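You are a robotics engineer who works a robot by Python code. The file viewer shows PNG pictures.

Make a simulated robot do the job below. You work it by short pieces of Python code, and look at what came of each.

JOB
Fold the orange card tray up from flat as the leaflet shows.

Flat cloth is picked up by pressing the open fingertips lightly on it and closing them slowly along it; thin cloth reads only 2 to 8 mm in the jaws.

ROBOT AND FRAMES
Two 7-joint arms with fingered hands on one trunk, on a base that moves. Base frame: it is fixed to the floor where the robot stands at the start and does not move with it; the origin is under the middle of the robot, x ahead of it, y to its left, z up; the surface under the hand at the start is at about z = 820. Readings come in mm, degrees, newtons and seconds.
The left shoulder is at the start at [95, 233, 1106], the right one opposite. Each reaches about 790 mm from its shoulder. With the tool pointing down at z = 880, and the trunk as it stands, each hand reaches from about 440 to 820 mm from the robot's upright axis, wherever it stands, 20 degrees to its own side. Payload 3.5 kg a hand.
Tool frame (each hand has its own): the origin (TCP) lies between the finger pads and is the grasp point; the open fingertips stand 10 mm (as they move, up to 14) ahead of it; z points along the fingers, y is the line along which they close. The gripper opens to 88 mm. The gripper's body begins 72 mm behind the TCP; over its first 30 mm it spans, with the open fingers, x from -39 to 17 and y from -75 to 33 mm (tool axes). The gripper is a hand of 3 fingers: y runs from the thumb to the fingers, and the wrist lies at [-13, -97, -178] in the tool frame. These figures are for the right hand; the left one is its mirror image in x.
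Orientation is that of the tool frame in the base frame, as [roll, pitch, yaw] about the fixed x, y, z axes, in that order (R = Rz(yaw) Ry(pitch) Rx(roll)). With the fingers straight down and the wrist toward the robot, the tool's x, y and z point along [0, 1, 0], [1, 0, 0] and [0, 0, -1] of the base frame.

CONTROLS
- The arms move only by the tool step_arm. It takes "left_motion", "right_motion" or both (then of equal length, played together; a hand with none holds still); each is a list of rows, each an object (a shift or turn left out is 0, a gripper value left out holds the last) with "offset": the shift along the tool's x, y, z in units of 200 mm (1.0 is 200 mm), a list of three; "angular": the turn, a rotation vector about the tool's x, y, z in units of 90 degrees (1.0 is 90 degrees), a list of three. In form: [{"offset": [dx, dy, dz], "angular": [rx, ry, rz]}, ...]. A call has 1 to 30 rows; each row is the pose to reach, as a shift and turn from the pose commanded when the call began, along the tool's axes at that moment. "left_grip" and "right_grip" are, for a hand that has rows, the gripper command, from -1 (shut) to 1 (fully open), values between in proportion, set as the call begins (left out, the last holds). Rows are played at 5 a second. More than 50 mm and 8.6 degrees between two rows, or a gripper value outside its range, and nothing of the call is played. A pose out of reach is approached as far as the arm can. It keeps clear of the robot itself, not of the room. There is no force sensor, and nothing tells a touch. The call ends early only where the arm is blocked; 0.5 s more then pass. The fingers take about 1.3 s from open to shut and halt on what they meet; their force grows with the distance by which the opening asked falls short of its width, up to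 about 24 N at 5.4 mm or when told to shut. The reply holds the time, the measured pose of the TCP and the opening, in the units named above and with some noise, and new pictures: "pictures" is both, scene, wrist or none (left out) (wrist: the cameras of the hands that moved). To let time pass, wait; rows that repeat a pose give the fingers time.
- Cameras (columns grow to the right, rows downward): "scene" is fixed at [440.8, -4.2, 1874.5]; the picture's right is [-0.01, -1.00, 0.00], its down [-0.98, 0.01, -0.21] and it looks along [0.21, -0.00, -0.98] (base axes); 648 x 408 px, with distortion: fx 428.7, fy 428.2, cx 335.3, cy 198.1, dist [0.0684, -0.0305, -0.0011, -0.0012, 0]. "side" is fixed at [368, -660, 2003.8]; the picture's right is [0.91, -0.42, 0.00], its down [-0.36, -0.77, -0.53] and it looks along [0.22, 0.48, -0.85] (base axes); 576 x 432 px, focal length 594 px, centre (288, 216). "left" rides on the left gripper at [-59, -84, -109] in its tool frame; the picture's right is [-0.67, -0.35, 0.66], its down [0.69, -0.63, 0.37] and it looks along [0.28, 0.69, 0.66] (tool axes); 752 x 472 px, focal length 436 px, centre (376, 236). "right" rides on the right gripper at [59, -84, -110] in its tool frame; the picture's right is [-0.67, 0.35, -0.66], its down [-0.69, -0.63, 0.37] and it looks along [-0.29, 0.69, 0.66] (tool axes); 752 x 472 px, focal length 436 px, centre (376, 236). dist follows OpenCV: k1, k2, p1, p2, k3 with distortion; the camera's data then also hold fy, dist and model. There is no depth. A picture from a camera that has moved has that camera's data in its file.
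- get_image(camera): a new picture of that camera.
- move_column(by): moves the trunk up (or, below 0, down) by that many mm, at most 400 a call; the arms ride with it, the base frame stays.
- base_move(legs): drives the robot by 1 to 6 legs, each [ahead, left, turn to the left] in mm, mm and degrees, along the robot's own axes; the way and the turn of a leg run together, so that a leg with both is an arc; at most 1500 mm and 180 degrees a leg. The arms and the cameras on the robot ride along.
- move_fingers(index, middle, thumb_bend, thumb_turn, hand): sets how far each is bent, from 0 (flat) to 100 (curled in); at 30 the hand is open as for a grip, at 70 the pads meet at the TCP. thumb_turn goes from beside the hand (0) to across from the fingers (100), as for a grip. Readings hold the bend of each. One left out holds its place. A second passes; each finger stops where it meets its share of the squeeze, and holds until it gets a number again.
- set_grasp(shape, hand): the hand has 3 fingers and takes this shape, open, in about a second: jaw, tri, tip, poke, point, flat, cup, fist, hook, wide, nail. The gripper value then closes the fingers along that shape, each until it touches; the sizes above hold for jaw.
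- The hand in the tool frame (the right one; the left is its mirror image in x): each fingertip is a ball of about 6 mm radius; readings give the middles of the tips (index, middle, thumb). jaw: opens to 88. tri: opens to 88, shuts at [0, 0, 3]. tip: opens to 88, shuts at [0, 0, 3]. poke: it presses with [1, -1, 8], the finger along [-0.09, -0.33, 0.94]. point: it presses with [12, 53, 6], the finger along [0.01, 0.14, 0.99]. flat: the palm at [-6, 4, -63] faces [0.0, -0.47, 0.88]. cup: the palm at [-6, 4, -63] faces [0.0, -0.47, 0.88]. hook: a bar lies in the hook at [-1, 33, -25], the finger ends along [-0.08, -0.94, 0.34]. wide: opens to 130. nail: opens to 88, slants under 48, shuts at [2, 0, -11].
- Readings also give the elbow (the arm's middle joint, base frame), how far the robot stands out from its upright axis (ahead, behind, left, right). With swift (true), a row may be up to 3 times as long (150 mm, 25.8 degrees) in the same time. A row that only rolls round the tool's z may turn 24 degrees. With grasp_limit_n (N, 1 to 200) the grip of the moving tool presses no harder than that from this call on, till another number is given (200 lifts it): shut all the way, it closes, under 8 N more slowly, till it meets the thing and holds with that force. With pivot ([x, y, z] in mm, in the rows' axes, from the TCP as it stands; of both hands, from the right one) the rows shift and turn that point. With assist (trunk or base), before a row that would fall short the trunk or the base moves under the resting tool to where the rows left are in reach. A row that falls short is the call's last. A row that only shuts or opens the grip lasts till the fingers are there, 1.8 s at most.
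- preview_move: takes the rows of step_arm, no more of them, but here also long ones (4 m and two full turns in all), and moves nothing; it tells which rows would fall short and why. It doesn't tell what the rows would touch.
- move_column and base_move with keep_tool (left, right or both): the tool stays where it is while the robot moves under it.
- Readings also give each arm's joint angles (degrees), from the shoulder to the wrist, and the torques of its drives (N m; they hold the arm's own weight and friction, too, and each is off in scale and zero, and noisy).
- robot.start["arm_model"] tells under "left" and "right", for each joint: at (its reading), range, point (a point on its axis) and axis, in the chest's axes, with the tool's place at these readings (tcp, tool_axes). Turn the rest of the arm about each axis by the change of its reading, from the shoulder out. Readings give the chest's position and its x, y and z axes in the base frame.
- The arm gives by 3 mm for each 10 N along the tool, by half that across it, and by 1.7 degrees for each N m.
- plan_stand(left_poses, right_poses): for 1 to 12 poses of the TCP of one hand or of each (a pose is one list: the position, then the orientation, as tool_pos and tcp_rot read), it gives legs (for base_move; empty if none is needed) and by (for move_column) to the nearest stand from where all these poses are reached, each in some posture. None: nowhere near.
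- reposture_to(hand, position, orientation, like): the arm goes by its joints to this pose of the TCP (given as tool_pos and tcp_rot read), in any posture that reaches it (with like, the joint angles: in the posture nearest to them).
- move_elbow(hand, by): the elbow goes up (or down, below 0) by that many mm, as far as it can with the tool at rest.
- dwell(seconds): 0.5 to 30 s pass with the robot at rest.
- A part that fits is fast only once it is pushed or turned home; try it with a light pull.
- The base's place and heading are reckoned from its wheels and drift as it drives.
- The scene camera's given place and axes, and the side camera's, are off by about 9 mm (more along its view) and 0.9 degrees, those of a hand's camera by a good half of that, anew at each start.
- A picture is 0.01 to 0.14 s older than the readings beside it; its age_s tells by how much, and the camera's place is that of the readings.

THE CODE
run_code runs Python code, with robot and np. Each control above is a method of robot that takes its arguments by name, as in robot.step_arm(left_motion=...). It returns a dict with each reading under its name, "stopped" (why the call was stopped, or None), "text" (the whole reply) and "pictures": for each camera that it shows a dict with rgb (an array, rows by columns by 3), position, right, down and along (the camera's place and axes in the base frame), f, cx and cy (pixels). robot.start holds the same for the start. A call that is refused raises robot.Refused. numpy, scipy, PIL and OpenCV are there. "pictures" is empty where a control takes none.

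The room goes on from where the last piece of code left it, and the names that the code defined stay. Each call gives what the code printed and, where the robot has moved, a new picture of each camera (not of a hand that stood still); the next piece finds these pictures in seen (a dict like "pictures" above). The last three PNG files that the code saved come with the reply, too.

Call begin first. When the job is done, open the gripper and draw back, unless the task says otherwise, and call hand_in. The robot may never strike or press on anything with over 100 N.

Request:
begin()

```text
The code runs in /workdir/runs/start0.
time_s: 0.0
left_tool_pos: [503.8, 169.5, 1090.5]
left_tcp_rot: [-180.0, 0.1, 90.1]
left_opening: 87.6
left_shape: jaw
left_bend: [30.0, 30.0, 30.0, 97.0]
left_fingertips: [[-4.3, 49.2, 2.4], [9.3, 50.2, 3.1], [0.2, -50.6, 1.0]]
left_joint angles: [100.4, 71.1, -52.9, 117.6, 115.9, -114.7, 106.2]
left_joint torques: [9.05, 2.1, 3.09, -2.58, -0.32, 0.09, -0.09]
left_elbow: [307.4, 435.8, 1183.1]
right_tool_pos: [512.7, -226.7, 1087.1]
right_tcp_rot: [180.0, -0.2, 89.9]
right_opening: 87.6
right_shape: jaw
right_bend: [30.0, 30.0, 30.0, 97.0]
right_fingertips: [[5.0, 48.7, 1.5], [-8.5, 49.6, 3.3], [0.3, -50.0, 1.3]]
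right_joint angles: [132.8, 85.3, -98.4, 117.5, 111.3, -81.9, 85.3]
right_joint torques: [10.12, -0.18, 4.68, -2.44, -0.31, 0.22, 0.16]
right_elbow: [232.7, -459.7, 1259.2]
trunk travel left (down, up): [-175.0, 280.0]
robot x, y, heading: [3.1, 0.1, 0.3]
stands out: [577.0, 230.0, 503.0, 534.0]
chest position: [36.2, -0.6, 1094.5]
chest axes: [[0.978, 0.0, -0.2084], [0.0, 1.0, 0.0002], [0.2084, -0.0002, 0.978]]
at 0 s; pictures: scene, right, left, side
```

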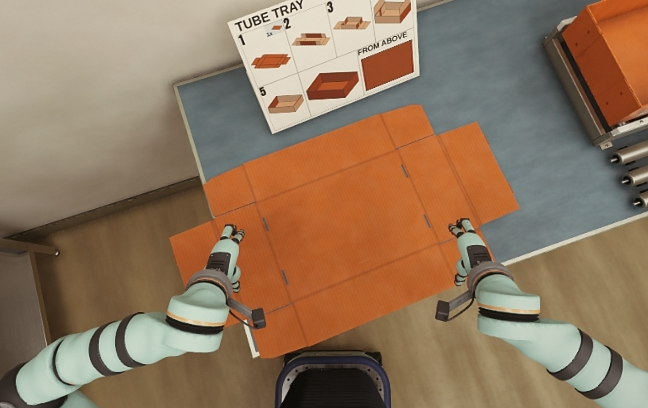

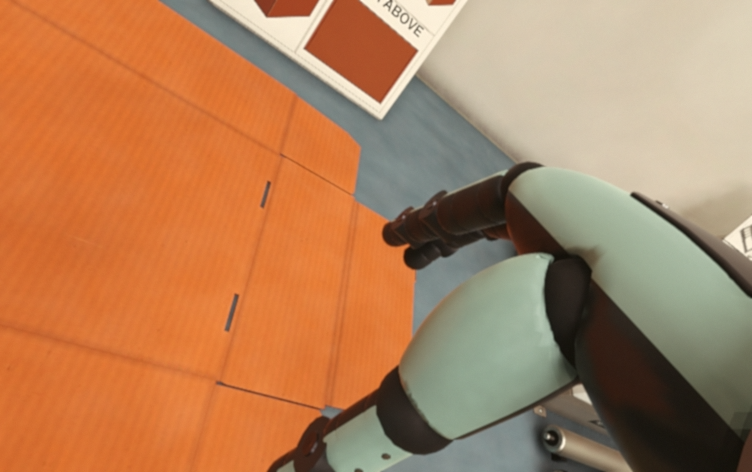

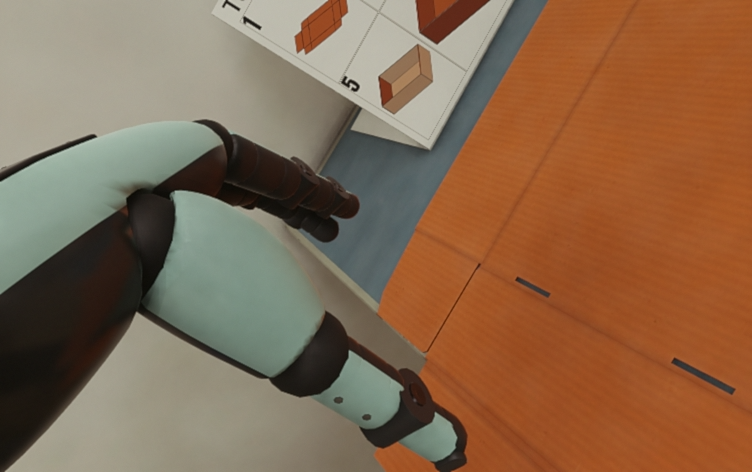

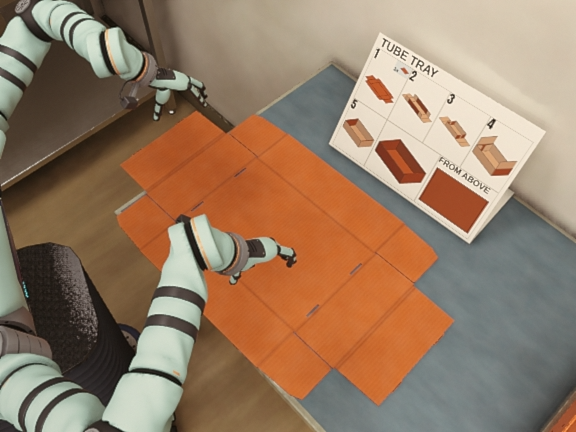

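```python
from PIL import Image
import cv2, json
P=robot.start['pictures']
for k,v in P.items():
    print(k,{a:b for a,b in v.items() if a!='rgb'})
print({k:v for k,v in robot.start.items() if k not in('pictures','text')})
def crop(rgb,box,s,name):
    im=Image.fromarray(rgb).crop(box)
    im=im.resize((int(im.width*s),int(im.height*s)),Image.LANCZOS); im.save(name)
crop(P['scene']['rgb'],(215,0,435,140),6,'a.png')
crop(P['side']['rgb'],(320,20,560,250),5,'b.png')
crop(P['scene']['rgb'],(150,80,540,380),3.5,'c.png')
```

```text
scene {'position': array([ 440.8,   -4.2, 1874.5]), 'right': array([-0.014 , -0.9999,  0.    ]), 'down': array([-0.9766,  0.0136, -0.2146]), 'along': array([ 0.2146, -0.003 , -0.9767]), 'f': 428.7, 'cx': 335.3, 'cy': 198.1, 'fy': 428.2, 'dist': array([ 0.0684, -0.0305, -0.0011, -0.0012,  0.    ]), 'model': 'radial', 'age_s': 0.022}
right {'position': array([ 429.5, -167.3, 1196. ]), 'right': array([ 0.3468, -0.6718,  0.6546]), 'down': array([-0.6321, -0.6829, -0.3661]), 'along': array([ 0.6929, -0.2868, -0.6615]), 'f': 436.2, 'cx': 376.0, 'cy': 236.0, 'age_s': 0.039}
left {'position': array([ 421. ,  110.8, 1200.4]), 'right': array([-0.3467, -0.6703, -0.656 ]), 'down': array([-0.6315,  0.684 , -0.3652]), 'along': array([ 0.6936,  0.2876, -0.6605]), 'f': 436.2, 'cx': 376.0, 'cy': 236.0, 'age_s': 0.044}
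side {'position': array([ 368. , -660. , 2003.8]), 'right': array([ 0.9087, -0.4175,  0.    ]), 'down': array([-0.3551, -0.7728, -0.526 ]), 'along': array([ 0.2196,  0.478 , -0.8505]), 'f': 593.5, 'cx': 288.0, 'cy': 216.0, 'age_s': 0.036}
{'stopped': None, 'time_s': 0.0, 'left_tool_pos': [503.8, 169.5, 1090.5], 'left_tcp_rot': [-180.0, 0.1, 90.1], 'left_opening': 87.6, 'left_shape': 'jaw', 'left_bend': [30.0, 30.0, 30.0, 97.0], 'left_fingertips': [[-4.3, 49.2, 2.4], [9.3, 50.2, 3.1], [0.2, -50.6, 1.0]], 'left_joint angles': [100.4, 71.1, -52.9, 117.6, 115.9, -114.7, 106.2], 'left_joint torques': [9.05, 2.1, 3.09, -2.58, -0.32, 0.09, -0.09], 'left_elbow': [307.4, 435.8, 1183.1], 'right_tool_pos': [512.7, -226.7, 1087.1], 'right_tcp_rot': [180.0, -0.2, 89.9], 'right_opening': 87.6, 'right_shape': 'jaw', 'right_bend': [30.0, 30.0, 30.0, 97.0], 'right_fingertips': [[5.0, 48.7, 1.5], [-8.5, 49.6, 3.3], [0.3, -50.0, 1.3]], 'right_joint angles': [132.8, 85.3, -98.4, 117.5, 111.3, -81.9, 85.3], 'right_joint torques': [10.12, -0.18, 4.68, -2.44, -0.31, 0.22, 0.16], 'right_elbow': [232.7, -459.7, 1259.2], 'trunk travel left (down, up)': [-175.0, 280.0], 'robot x, y, heading': [3.1, 0.1, 0.3], 'stands out': [577.0, 230.0, 503.0, 534.0], 'chest position': [36.2, -0.6, 1094.5], 'chest axes': [[0.978, 0.0, -0.2084], [0.0, 1.0, 0.0002], [0.2084, -0.0002, 0.978]], 'arm_model': {'left': {'at': [100.39, 71.06, -52.86, 117.6, 115.9, -114.68, 106.24], 'range': [[-66.0, 170.0], [-23.0, 147.0], [-147.0, 147.0], [2.0, 144.0], [-164.0, 164.0], [-164.0, 164.0], [-172.0, 172.0]], 'point': [[35.9, 173.2, 0.6], [55.4, 233.7, 23.1], [107.7, 300.5, 54.0], [244.8, 437.5, 141.8], [284.4, 362.9, 187.2], [322.3, 182.7, 249.6], [363.9, 182.8, 213.7]], 'axis': [[0.001, -0.9554, -0.2953], [-0.1838, -0.2905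, 0.9391], [-0.5787, -0.7403, -0.3422], [0.6263, -0.1346, -0.7679], [-0.1948, 0.9267, -0.3213], [-0.9223, 0.2411, -0.3019], [-0.7564, -0.0001, 0.6541]], 'slides': [False, False, False, False, False, False, False], 'tcp': [454.4, 170.1, 96.2], 'tool_axes': [[-0.0008, 1.0, -0.0008], [0.9776, 0.001, 0.2105], [0.2105, -0.0006, -0.9776]]}, 'right': {'at': [132.77, 85.26, -98.42, 117.54, 111.27, -81.94, 85.31], 'range': [[-66.0, 170.0], [-23.0, 147.0], [-147.0, 147.0], [2.0, 144.0], [-164.0, 164.0], [-164.0, 164.0], [-172.0, 172.0]], 'point': [[35.9, -172.8, 0.6], [50.4, -230.3, 32.6], [75.0, -303.6, 79.4], [154.7, -460.0, 199.6], [223.0, -398.7, 227.5], [331.6, -238.7, 247.5], [373.2, -238.7, 211.6]], 'axis': [[-0.0011, -0.9553, 0.2957], [0.6815, -0.2171, -0.6989], [0.2723, -0.8112, 0.5175], [-0.5748, 0.2942, 0.7636], [0.5584, 0.8232, 0.1031], [0.9425, -0.0726, 0.3261], [0.7568, 0.0001, -0.6536]], 'slides': [False, False, False, False, False, False, False], 'tcp': [463.8, -225.9, 94.2], 'tool_axes': [[0.0013, 1.0, 0.0017], [0.9775, -0.0017, 0.2111], [0.2111, 0.0014, -0.9775]]}}}
at 0 s; pictures: a.png, b.png, c.png
```

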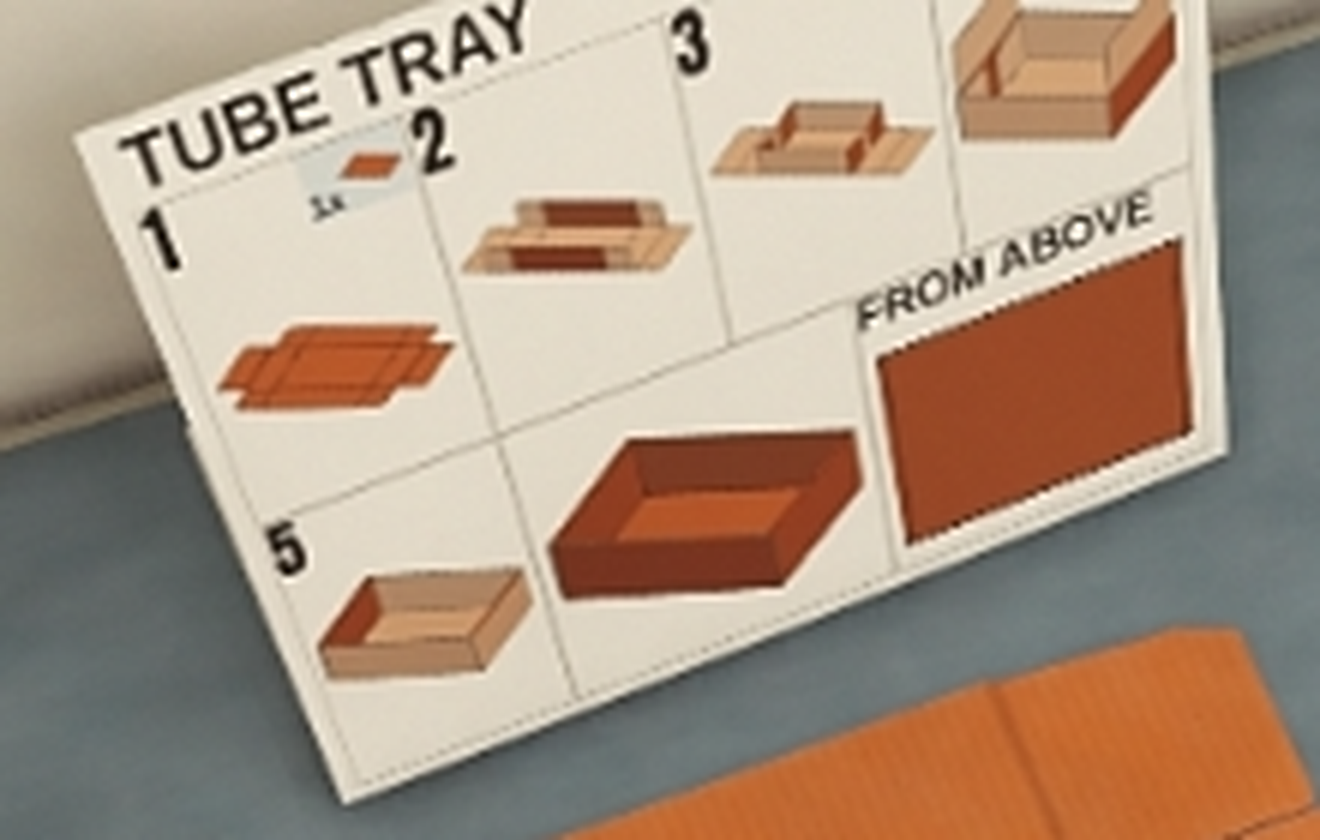

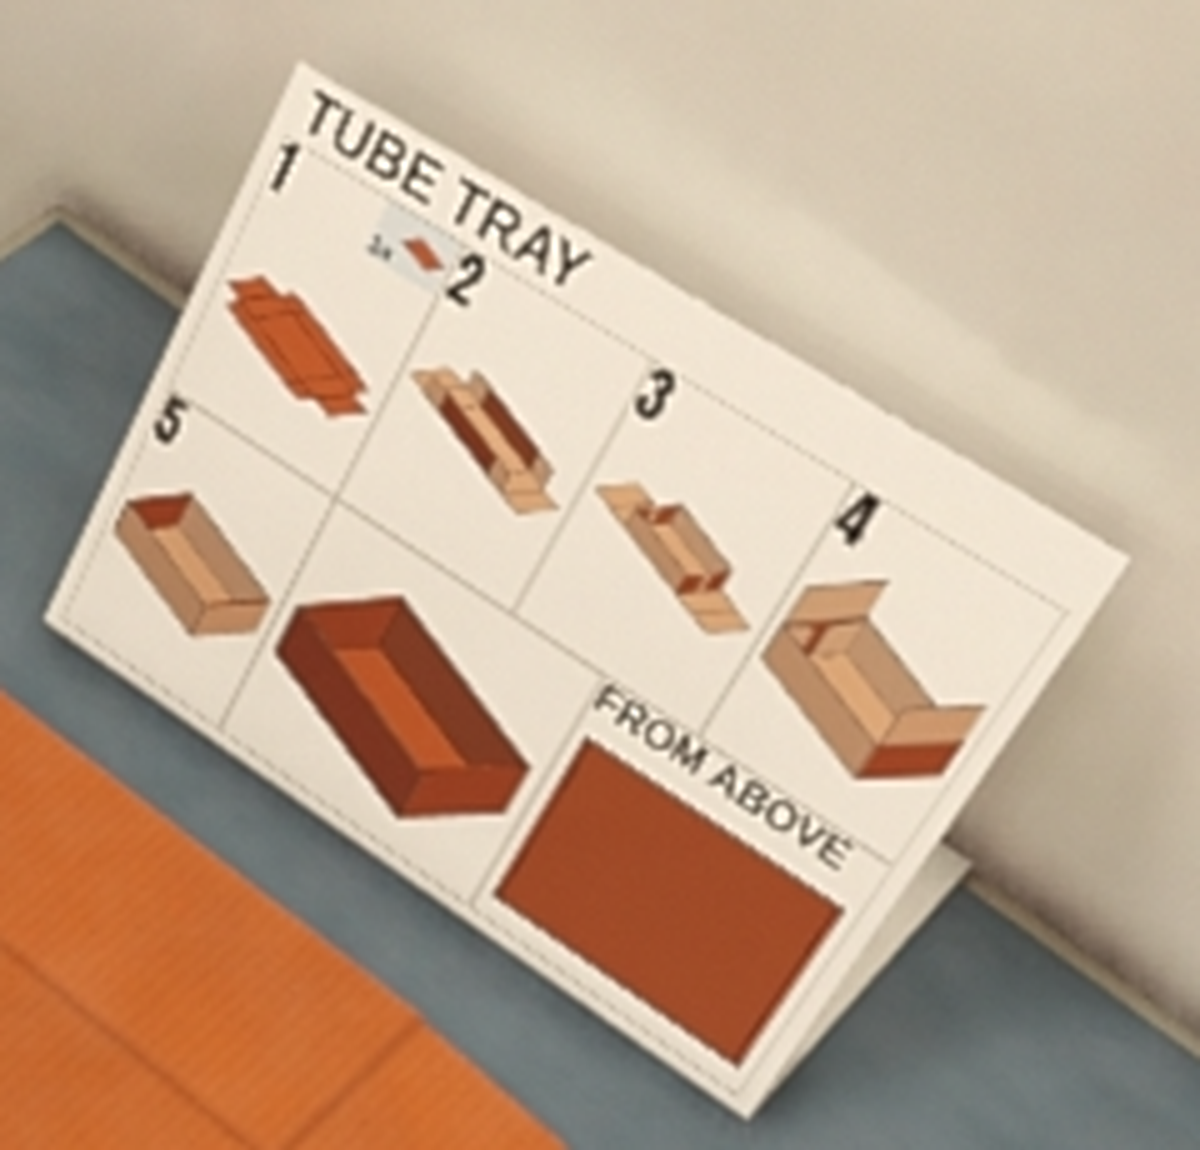

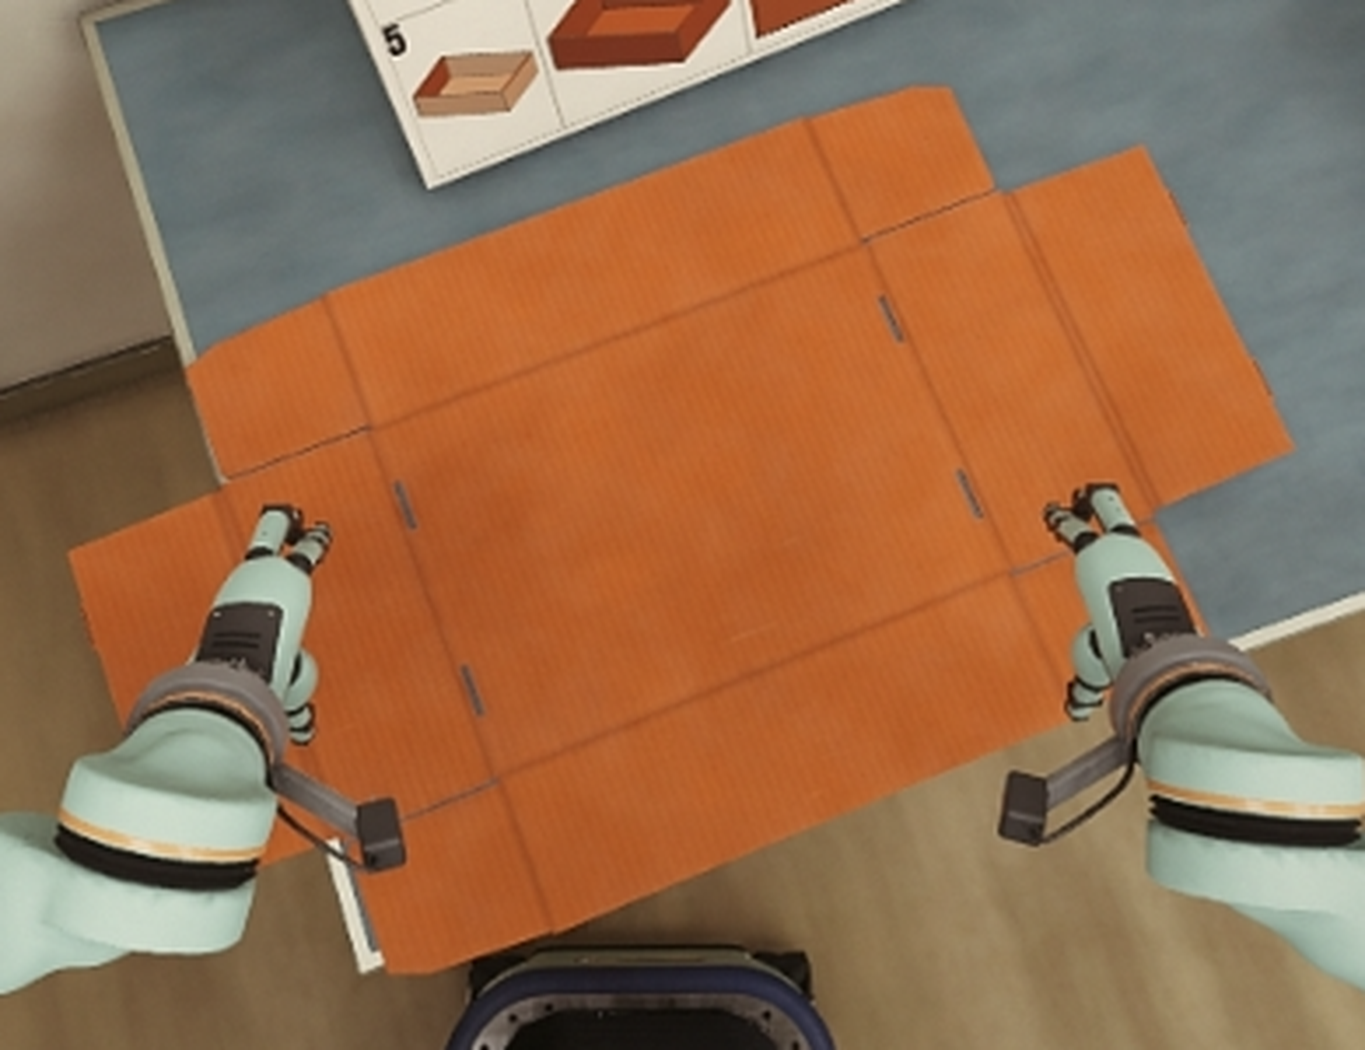

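```python
from scipy.spatial.transform import Rotation as Rot
def camK(c):
    return np.array([[c['f'],0,c['cx']],[0,c.get('fy',c['f']) or c['f'],c['cy']],[0,0,1.]]), np.array(c.get('dist',np.zeros(5)) if c.get('dist') is not None else np.zeros(5),float)
def camR(c):
    return np.array([c['right'],c['down'],c['along']],float)
def proj(c,pts):
    pts=np.atleast_2d(np.array(pts,float)); K,d=camK(c)
    q=(pts-np.array(c['position']))@camR(c).T
    x=q[:,0]/q[:,2];y=q[:,1]/q[:,2]
    r2=x*x+y*y;k=1+d[0]*r2+d[1]*r2**2+d[4]*r2**3
    xd=x*k+2*d[2]*x*y+d[3]*(r2+2*x*x); yd=y*k+d[2]*(r2+2*y*y)+2*d[3]*x*y
    return np.stack([K[0,0]*xd+K[0,2],K[1,1]*yd+K[1,2]],1)
def ray(c,uv):
    K,d=camK(c)
    p=cv2.undistortPoints(np.array([[uv]],float),K,d)[0,0]
    v=camR(c).T@np.array([p[0],p[1],1.]); return v/np.linalg.norm(v)
def onz(c,uv,z=820):
    v=ray(c,uv);o=np.array(c['position']); return o+v*(z-o[2])/v[2]
def rect(c,x0,x1,y0,y1,z=820,s=1.0):
    xs=np.arange(x1,x0,-1/s); ys=np.arange(y1,y0,-1/s)
    Y,X=np.meshgrid(ys,xs)
    uv=proj(c,np.stack([X.ravel(),Y.ravel(),np.full(X.size,z)],1)).astype(np.float32)
    return cv2.remap(c['rgb'],uv[:,0].reshape(X.shape),uv[:,1].reshape(X.shape),cv2.INTER_CUBIC)
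for k in ['scene','side']:
    im=rect(P[k],150,1150,-600,600,820,1.0); Image.fromarray(im).save(k+'_r.png')
def c2(u,v): return (150+u/3.5-0.5,80+v/3.5-0.5)
for n,uv in dict(FL=(371,428),FR=(864,241),NL=(498,781),NR=(1013,575),wFL=(327,295),wFR=(806,118),wNL=(552,932),flapRF=(1143,146),flapRN=(1294,444),flapLF=(68,552),earRF=(997,189),earLF=(222,481),tabNL=(360,972),tabFL=(82,18),tabR=(1365,598)).items():
    print(n,onz(P['scene'],c2(*uv)).round(0))
```

```text
FL [666. 193. 820.]
FR [ 802. -167.  820.]
NL [419. 100. 820.]
NR [ 554. -260.  820.]
wFL [766. 227. 820.]
wFR [ 899. -127.  820.]
wNL [321.  63. 820.]
flapRF [ 872. -376.  820.]
flapRN [ 645. -464.  820.]
flapLF [580. 400. 820.]
earRF [ 840. -267.  820.]
earLF [629. 297. 820.]
tabNL [299. 189. 820.]
tabFL [985. 416. 820.]
tabR [ 536. -500.  820.]
at 0 s; pictures: scene_r.png, side_r.png
```

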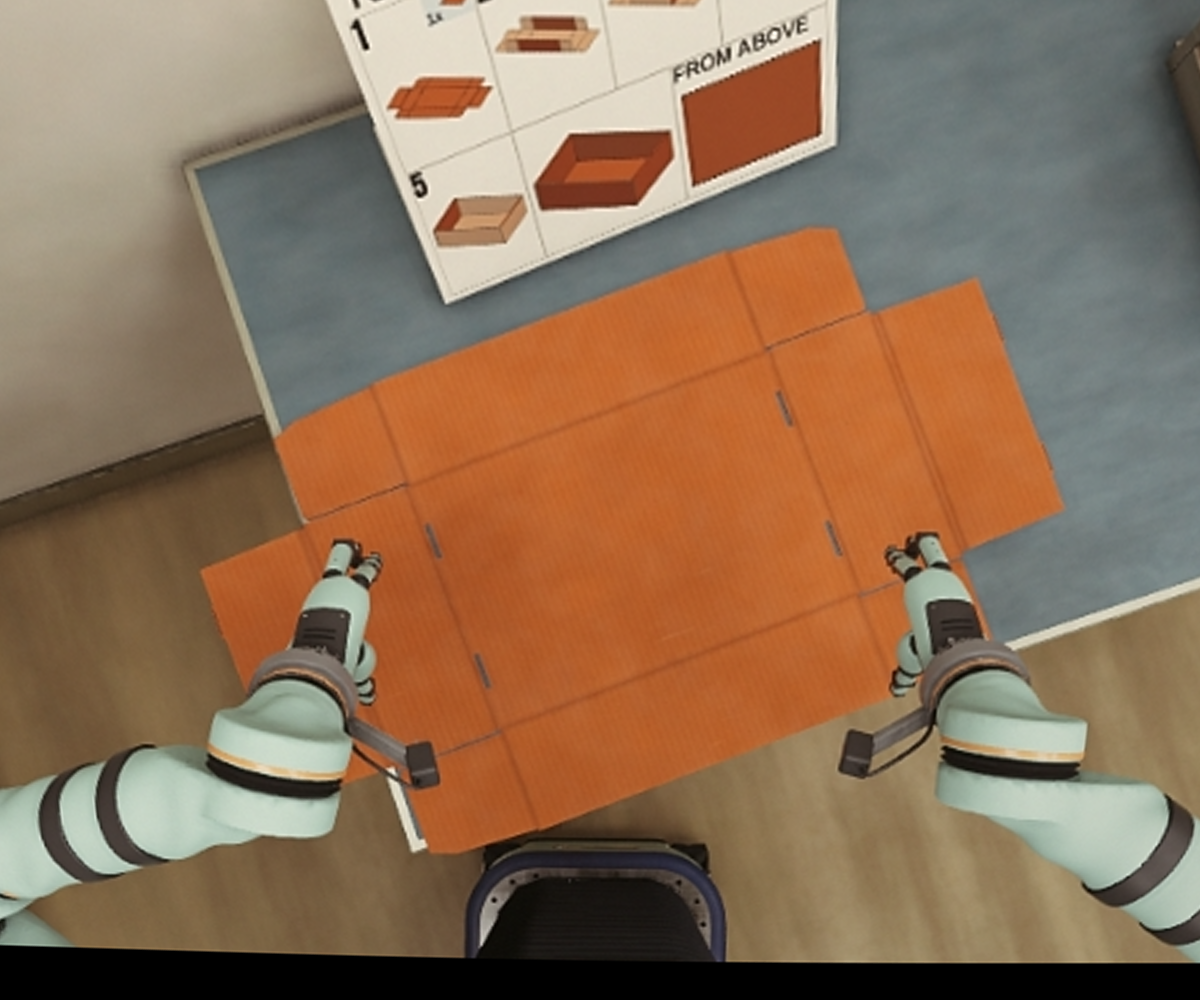

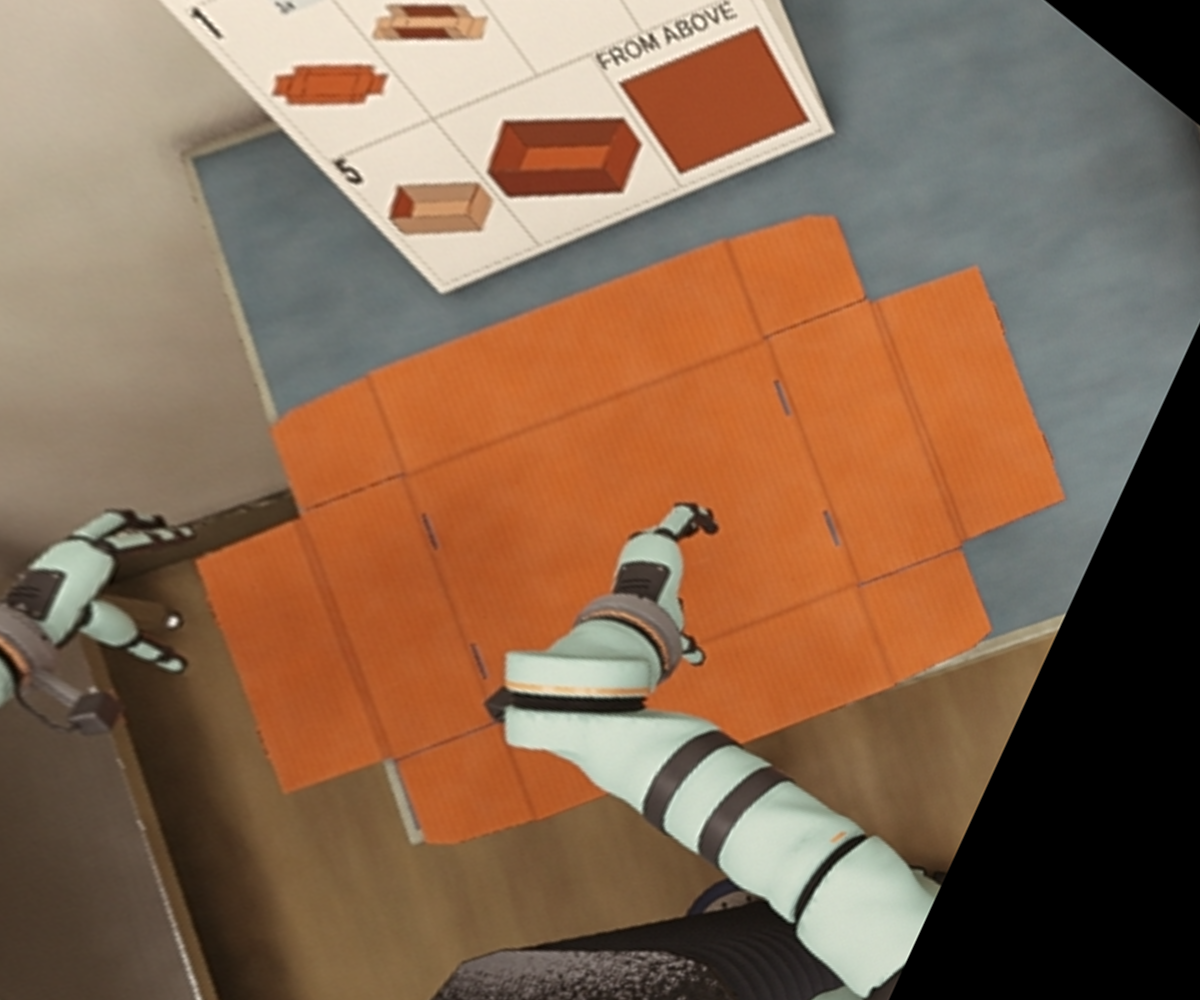

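```python
import time
last={k:v for k,v in robot.start.items()}
cmd={}
def RM(rpy): return Rot.from_euler('xyz',rpy,degrees=True).as_matrix()
def rpy(R): return Rot.from_matrix(R).as_euler('xyz',degrees=True)
def meas(h,r=None):
    r=r or last
    return np.array(r[h+'_tool_pos'],float),RM(r[h+'_tcp_rot'])
def upd(r):
    global last
    last=r; return r
def sync(*hs):
    for h in (hs or ('left','right')): cmd[h]=meas(h)
def show(r=None,keys=None):
    r=r or last
    print('stopped',r.get('stopped'),'t',r['time_s'],'base',r.get('robot x, y, heading'),'trunk',r.get('trunk travel left (down, up)'))
    for h in('left','right'):
        print(h,r[h+'_tool_pos'],r[h+'_tcp_rot'],'q',r[h+'_joint angles'],'elb',r[h+'_elbow'],'bend',r[h+'_bend'])
r=upd(robot.base_move(legs=[[10,-222,0],[0,0,20.2]]))
print(r['text'])
sync()
```

```text
time_s: 2.9
left_tool_pos: [424.4, 109.8, 1092.0]
left_tcp_rot: [-180.0, -0.1, 110.0]
left_opening: 87.6
left_shape: jaw
left_bend: [30.0, 30.0, 30.0, 97.0]
left_fingertips: [[-4.3, 49.2, 2.4], [9.3, 50.2, 3.1], [0.2, -50.6, 1.0]]
left_joint angles: [100.4, 71.0, -52.9, 117.6, 116.0, -114.7, 106.3]
left_joint torques: [9.57, 2.03, 3.25, -2.95, -0.28, -0.04, -0.06]
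left_elbow: [143.0, 298.3, 1183.4]
right_tool_pos: [568.7, -258.2, 1085.4]
right_tcp_rot: [-179.9, -0.2, 109.8]
right_opening: 87.7
right_shape: jaw
right_bend: [30.0, 30.0, 30.0, 97.0]
right_fingertips: [[5.0, 48.7, 1.5], [-8.5, 49.6, 3.3], [0.3, -50.0, 1.3]]
right_joint angles: [132.8, 85.2, -98.4, 117.5, 111.3, -82.0, 85.3]
right_joint torques: [9.87, 0.18, 4.81, -2.47, -0.31, 0.24, 0.14]
right_elbow: [382.7, -571.9, 1259.0]
trunk travel left (down, up): [-175.0, 280.0]
robot x, y, heading: [8.8, -219.6, 19.8]
stands out: [577.0, 263.0, 502.0, 535.0]
chest position: [42.7, -209.0, 1095.5]
chest axes: [[0.9191, 0.3345, -0.2084], [-0.3418, 0.9398, 0.001], [0.1962, 0.0703, 0.978]]
at 3 s; pictures: scene, right, left, side
```

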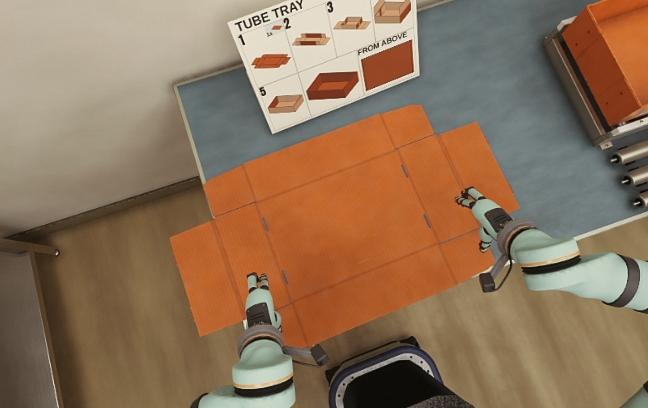

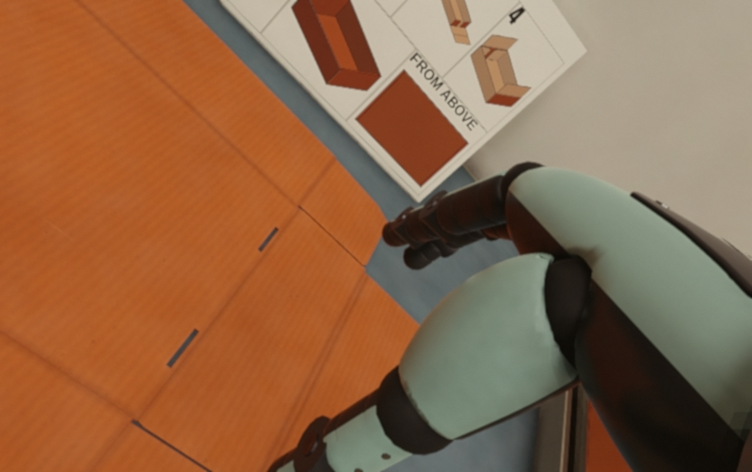

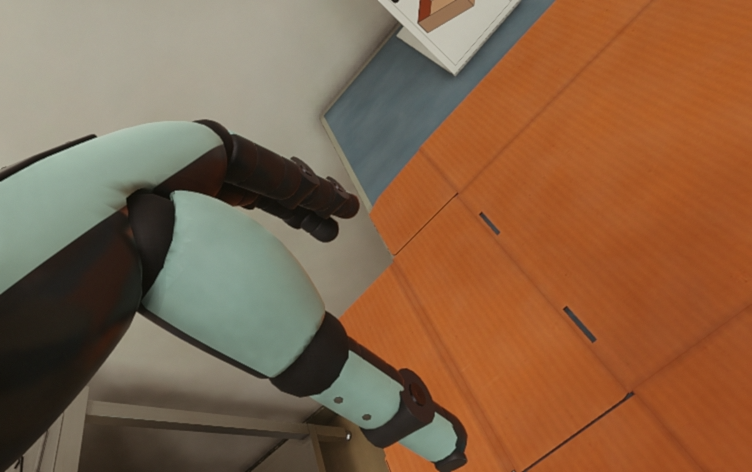

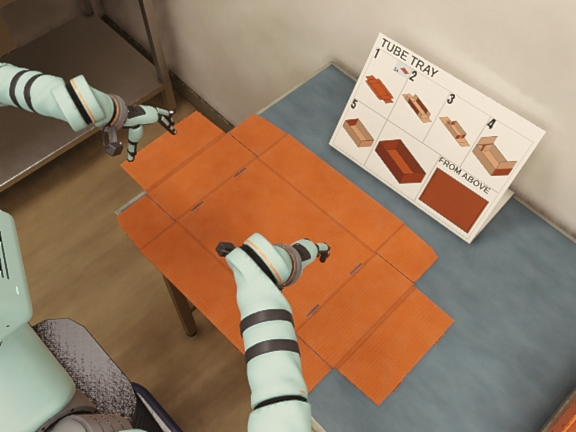

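```python
A=np.radians(20.5)
RT=np.array([[np.cos(A),-np.sin(A),0],[np.sin(A),np.cos(A),0],[0,0,1]])
def T2B(p): return np.array(p,float)@RT.T
def B2T(p): return np.array(p,float)@RT
def rx(a): return Rot.from_euler('x',a,degrees=True).as_matrix()
def ry(a): return Rot.from_euler('y',a,degrees=True).as_matrix()
def rz(a): return Rot.from_euler('z',a,degrees=True).as_matrix()
DOWN=np.array([[0,1,0],[1,0,0],[0,0,-1.]]).T
def ori(yaw=0,pitch=0,roll=0):
    # table frame. pitch>0: fingers tilt forward (along heading); roll>0: fingers tilt to the left of heading
    return rz(yaw)@rx(roll)@ry(-pitch)@DOWN
def cmdT(h): return B2T(cmd[h][0]),RT.T@cmd[h][1]
def measT(h,r=None):
    p,R=meas(h,r); return B2T(p),RT.T@R
def interp(a,b,n,tip=np.zeros(3)):
    (p0,R0),(p1,R1)=a,b
    rv=Rot.from_matrix(R0.T@R1).as_rotvec(); out=[]
    t0=p0+R0@tip;t1=p1+R1@tip
    for i in range(1,n+1):
        s=i/n; R=R0@Rot.from_rotvec(rv*s).as_matrix()
        out.append((t0+(t1-t0)*s-R@tip,R))
    return out
def nsteps(a,b,mm,deg):
    return max(1,int(np.ceil(max(np.linalg.norm(a[0]-b[0])/mm,np.degrees(Rot.from_matrix(a[1].T@b[1]).magnitude())/deg))))
def rows(h,path):
    p0,R0=cmdT(h)
    return [dict(offset=(R0.T@(p-p0)/200).tolist(),angular=(Rot.from_matrix(R0.T@R).as_rotvec()/(np.pi/2)).tolist()) for p,R in path]
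def play(paths,pictures=None,chunk=30,**kw):
    n=max(len(p) for p in paths.values())
    paths={h:p+[p[-1]]*(n-len(p)) for h,p in paths.items()}
    for i in range(0,n,chunk):
        args={h+'_motion':rows(h,p[i:i+chunk]) for h,p in paths.items()}
        if pictures and i+chunk>=n: args['pictures']=pictures
        r=upd(robot.step_arm(**args,**kw))
        bad=r['stopped'] is not None
        for h,p in paths.items():
            q=p[min(n,i+chunk)-1]; cmd[h]=(T2B(q[0]),RT@q[1])
            m=measT(h); e=np.linalg.norm(m[0]-q[0]); ea=np.degrees(Rot.from_matrix(m[1].T@q[1]).magnitude())
            if e>8 or ea>4: print('!! off',h,(m[0]-q[0]).round(1),round(ea,1)); bad=True
        if bad:
            print('STOPPED',r['stopped'],[l for l in r['text'].split('\n') if not l.startswith(('left_','right_','chest','time_s','trunk t','robot x','stands'))]); sync(*paths.keys()); raise RuntimeError('move stopped')
    return r
def mkpath(h,wps,mm=30,deg=7,start=None,tip=np.zeros(3)):
    cur=start or cmdT(h); out=[]
    for w in wps:
        w=(np.array(w[0],float),w[1]); out+=interp(cur,w,nsteps(cur,w,mm,deg),tip); cur=w
    return out
def go(mm=30,deg=7,pictures=None,kw={},**tg):
    paths={}
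    for h,w in tg.items():
        if isinstance(w,tuple): w=[w]
        paths[h]=mkpath(h,w,mm,deg)
    return play(paths,pictures,**kw)
def st():
    print('t',last['time_s'],'base',last['robot x, y, heading'],'trunk',last['trunk travel left (down, up)'],'chest',B2T(last['chest position']).round(0))
    for h in('left','right'):
        m=measT(h);c=cmdT(h)
        print(h,'T',m[0].round(1),'err',(m[0]-c[0]).round(1),np.degrees(Rot.from_matrix(m[1]@c[1].T).as_rotvec()).round(1),'q',last[h+'_joint angles'],'elb',B2T(last[h+'_elbow']).round(0),'bend',last[h+'_bend'])
st()
obs=[]
def snap(h):
    r=upd(robot.get_image(camera=h)); c=r['pictures'][h]
    return c,r
c,r=snap('left'); print(r.keys())
```

```text
t 2.9 base [8.8, -219.6, 19.8] trunk [-175.0, 280.0] chest [ -33. -211. 1096.]
left T [ 436.   -45.8 1092. ] err [0. 0. 0.] [0. 0. 0.] q [100.4, 71.0, -52.9, 117.6, 116.0, -114.7, 106.3] elb [ 238.  229. 1183.] bend [30.0, 30.0, 30.0, 97.0]
right T [ 442.3 -441.  1085.4] err [0. 0. 0.] [0. 0. 0.] q [132.8, 85.2, -98.4, 117.5, 111.3, -82.0, 85.3] elb [ 158. -670. 1259.] bend [30.0, 30.0, 30.0, 97.0]
dict_keys(['stopped', 'text', 'taken', 'pictures'])
at 3 s; pictures: none, as the robot has not moved
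```

```python
last=r0=robot.dwell(seconds=0.5)
def snap(h): return robot.get_image(camera=h)['pictures'][h]
cal=[]
def grab():
    upd(robot.dwell(seconds=0.5))
    d={h:(snap(h),meas(h)) for h in('left','right')}
    d['scene']=snap('scene'); d['side']=snap('side'); d['r']=last
    cal.append(d)
grab()
sets=[(([470,-60,1000],ori(0,-15,0)),([470,-420,1000],ori(0,-15,0))),
      (([520,0,1050],ori(-35,-10,0)),([520,-470,1050],ori(35,-10,0))),
      (([500,-100,980],ori(-20,0,-25)),([500,-380,980],ori(20,0,25))),
      (([520,-90,1060],ori(10,-30,10)),([520,-390,1060],ori(-10,-30,-10)))]
for L,R_ in sets:
    pv=robot.preview_move(left_motion=rows('left',[(np.array(L[0],float),L[1])]),right_motion=rows('right',[(np.array(R_[0],float),R_[1])]))
    print(pv['text'])
    go(left=L,right=R_); grab(); st()
W=np.vstack([np.hstack([d['left'][0]['rgb'],d['right'][0]['rgb']]) for d in cal[1:3]]); Image.fromarray(W).save('a.png')
W=np.vstack([np.hstack([d['left'][0]['rgb'],d['right'][0]['rgb']]) for d in cal[3:5]]); Image.fromarray(W).save('b.png')
```

```text
every row is in reach
left fingertips at the last pose, as now bent (base frame): [[505.0, 121.0, 986.0], [501.0, 134.0, 985.0], [414.0, 92.0, 1013.0]]
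right fingertips at the last pose, as now bent (base frame): [[627.0, -208.0, 989.0], [633.0, -220.0, 987.0], [540.0, -246.0, 1015.0]]
t 6.4 base [8.8, -219.6, 19.7] trunk [-175.0, 280.0] chest [ -34. -211. 1094.]
left T [471.5 -60.4 999.9] err [ 1.5 -0.4 -0.1] [-0.1  0.  -0. ] q [93.7, 60.9, -58.8, 103.4, 115.0, -111.7, 99.1] elb [ 275.  194. 1136.] bend [30.0, 30.0, 30.0, 97.0]
right T [ 467.9 -419.8 1002.3] err [-2.1  0.2  2.3] [-0.  -0.1 -0.1] q [122.4, 72.7, -100.6, 104.9, 117.2, -79.3, 79.1] elb [ 217. -637. 1243.] bend [30.0, 30.0, 30.0, 97.0]
every row is in reach
left fingertips at the last pose, as now bent (base frame): [[531.0, 166.0, 1040.0], [535.0, 180.0, 1039.0], [438.0, 195.0, 1058.0]]
right fingertips at the last pose, as now bent (base frame): [[672.0, -215.0, 1043.0], [684.0, -223.0, 1042.0], [622.0, -299.0, 1061.0]]
t 9.4 base [8.8, -219.6, 19.7] trunk [-175.0, 280.0] chest [ -34. -209. 1097.]
left T [5.2040e+02 1.0000e+00 1.0515e+03] err [0.4 1.  1.5] [-0.1  0.1 -0.2] q [86.1, 61.4, -40.8, 86.6, 119.8, -108.5, 43.0] elb [ 264.  208. 1122.] bend [30.0, 30.0, 30.0, 97.0]
right T [ 518.3 -468.1 1053.3] err [-1.7  1.9  3.3] [ 0.  -0.4  0.2] q [112.8, 74.8, -86.7, 85.3, 132.7, -79.3, 20.8] elb [ 217. -652. 1217.] bend [30.0, 30.0, 30.0, 97.0]
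every row is in reach
left fingertips at the last pose, as now bent (base frame): [[551.0, 77.0, 981.0], [552.0, 90.0, 974.0], [452.0, 81.0, 980.0]]
right fingertips at the last pose, as now bent (base frame): [[633.0, -145.0, 983.0], [642.0, -153.0, 977.0], [561.0, -213.0, 982.0]]
t 11.4 base [8.8, -219.6, 19.7] trunk [-175.0, 280.0] chest [ -32. -211. 1092.]
left T [499.3 -99.2 980.3] err [-0.7  0.8  0.3] [-0.1  0.3 -0.1] q [69.6, 57.6, -35.6, 102.9, 101.3, -80.5, 65.7] elb [ 256.  215. 1042.] bend [30.0, 30.0, 30.0, 97.0]
right T [ 498.9 -379.5  983.9] err [-1.1  0.5  3.9] [-0.2 -0.2 -0. ] q [104.3, 78.1, -89.1, 102.5, 121.0, -43.5, 40.5] elb [ 205. -669. 1181.] bend [30.0, 30.0, 30.0, 97.0]
every row is in reach
left fingertips at the last pose, as now bent (base frame): [[553.0, 120.0, 1034.0], [546.0, 132.0, 1035.0], [482.0, 73.0, 1084.0]]
right fingertips at the last pose, as now bent (base frame): [[662.0, -175.0, 1037.0], [665.0, -189.0, 1038.0], [577.0, -187.0, 1087.0]]
t 13.9 base [8.8, -219.6, 19.7] trunk [-175.0, 280.0] chest [ -32. -209. 1095.]
left T [ 521.1  -88.3 1060.5] err [1.1 1.7 0.5] [-0.1  0.4  0.1] q [113.3, 40.5, -73.1, 60.2, 140.9, -135.7, 103.7] elb [ 313.   72. 1199.] bend [30.0, 30.0, 30.0, 97.0]
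right T [ 519.2 -388.9 1063.1] err [-0.8  1.1  3.1] [ 0.1 -0.  -0. ] q [129.7, 46.8, -109.2, 64.0, 150.0, -108.0, 79.5] elb [ 273. -514. 1266.] bend [30.0, 30.0, 30.0, 97.0]
at 14 s; pictures: scene, right, left, side, a.png, b.png
```

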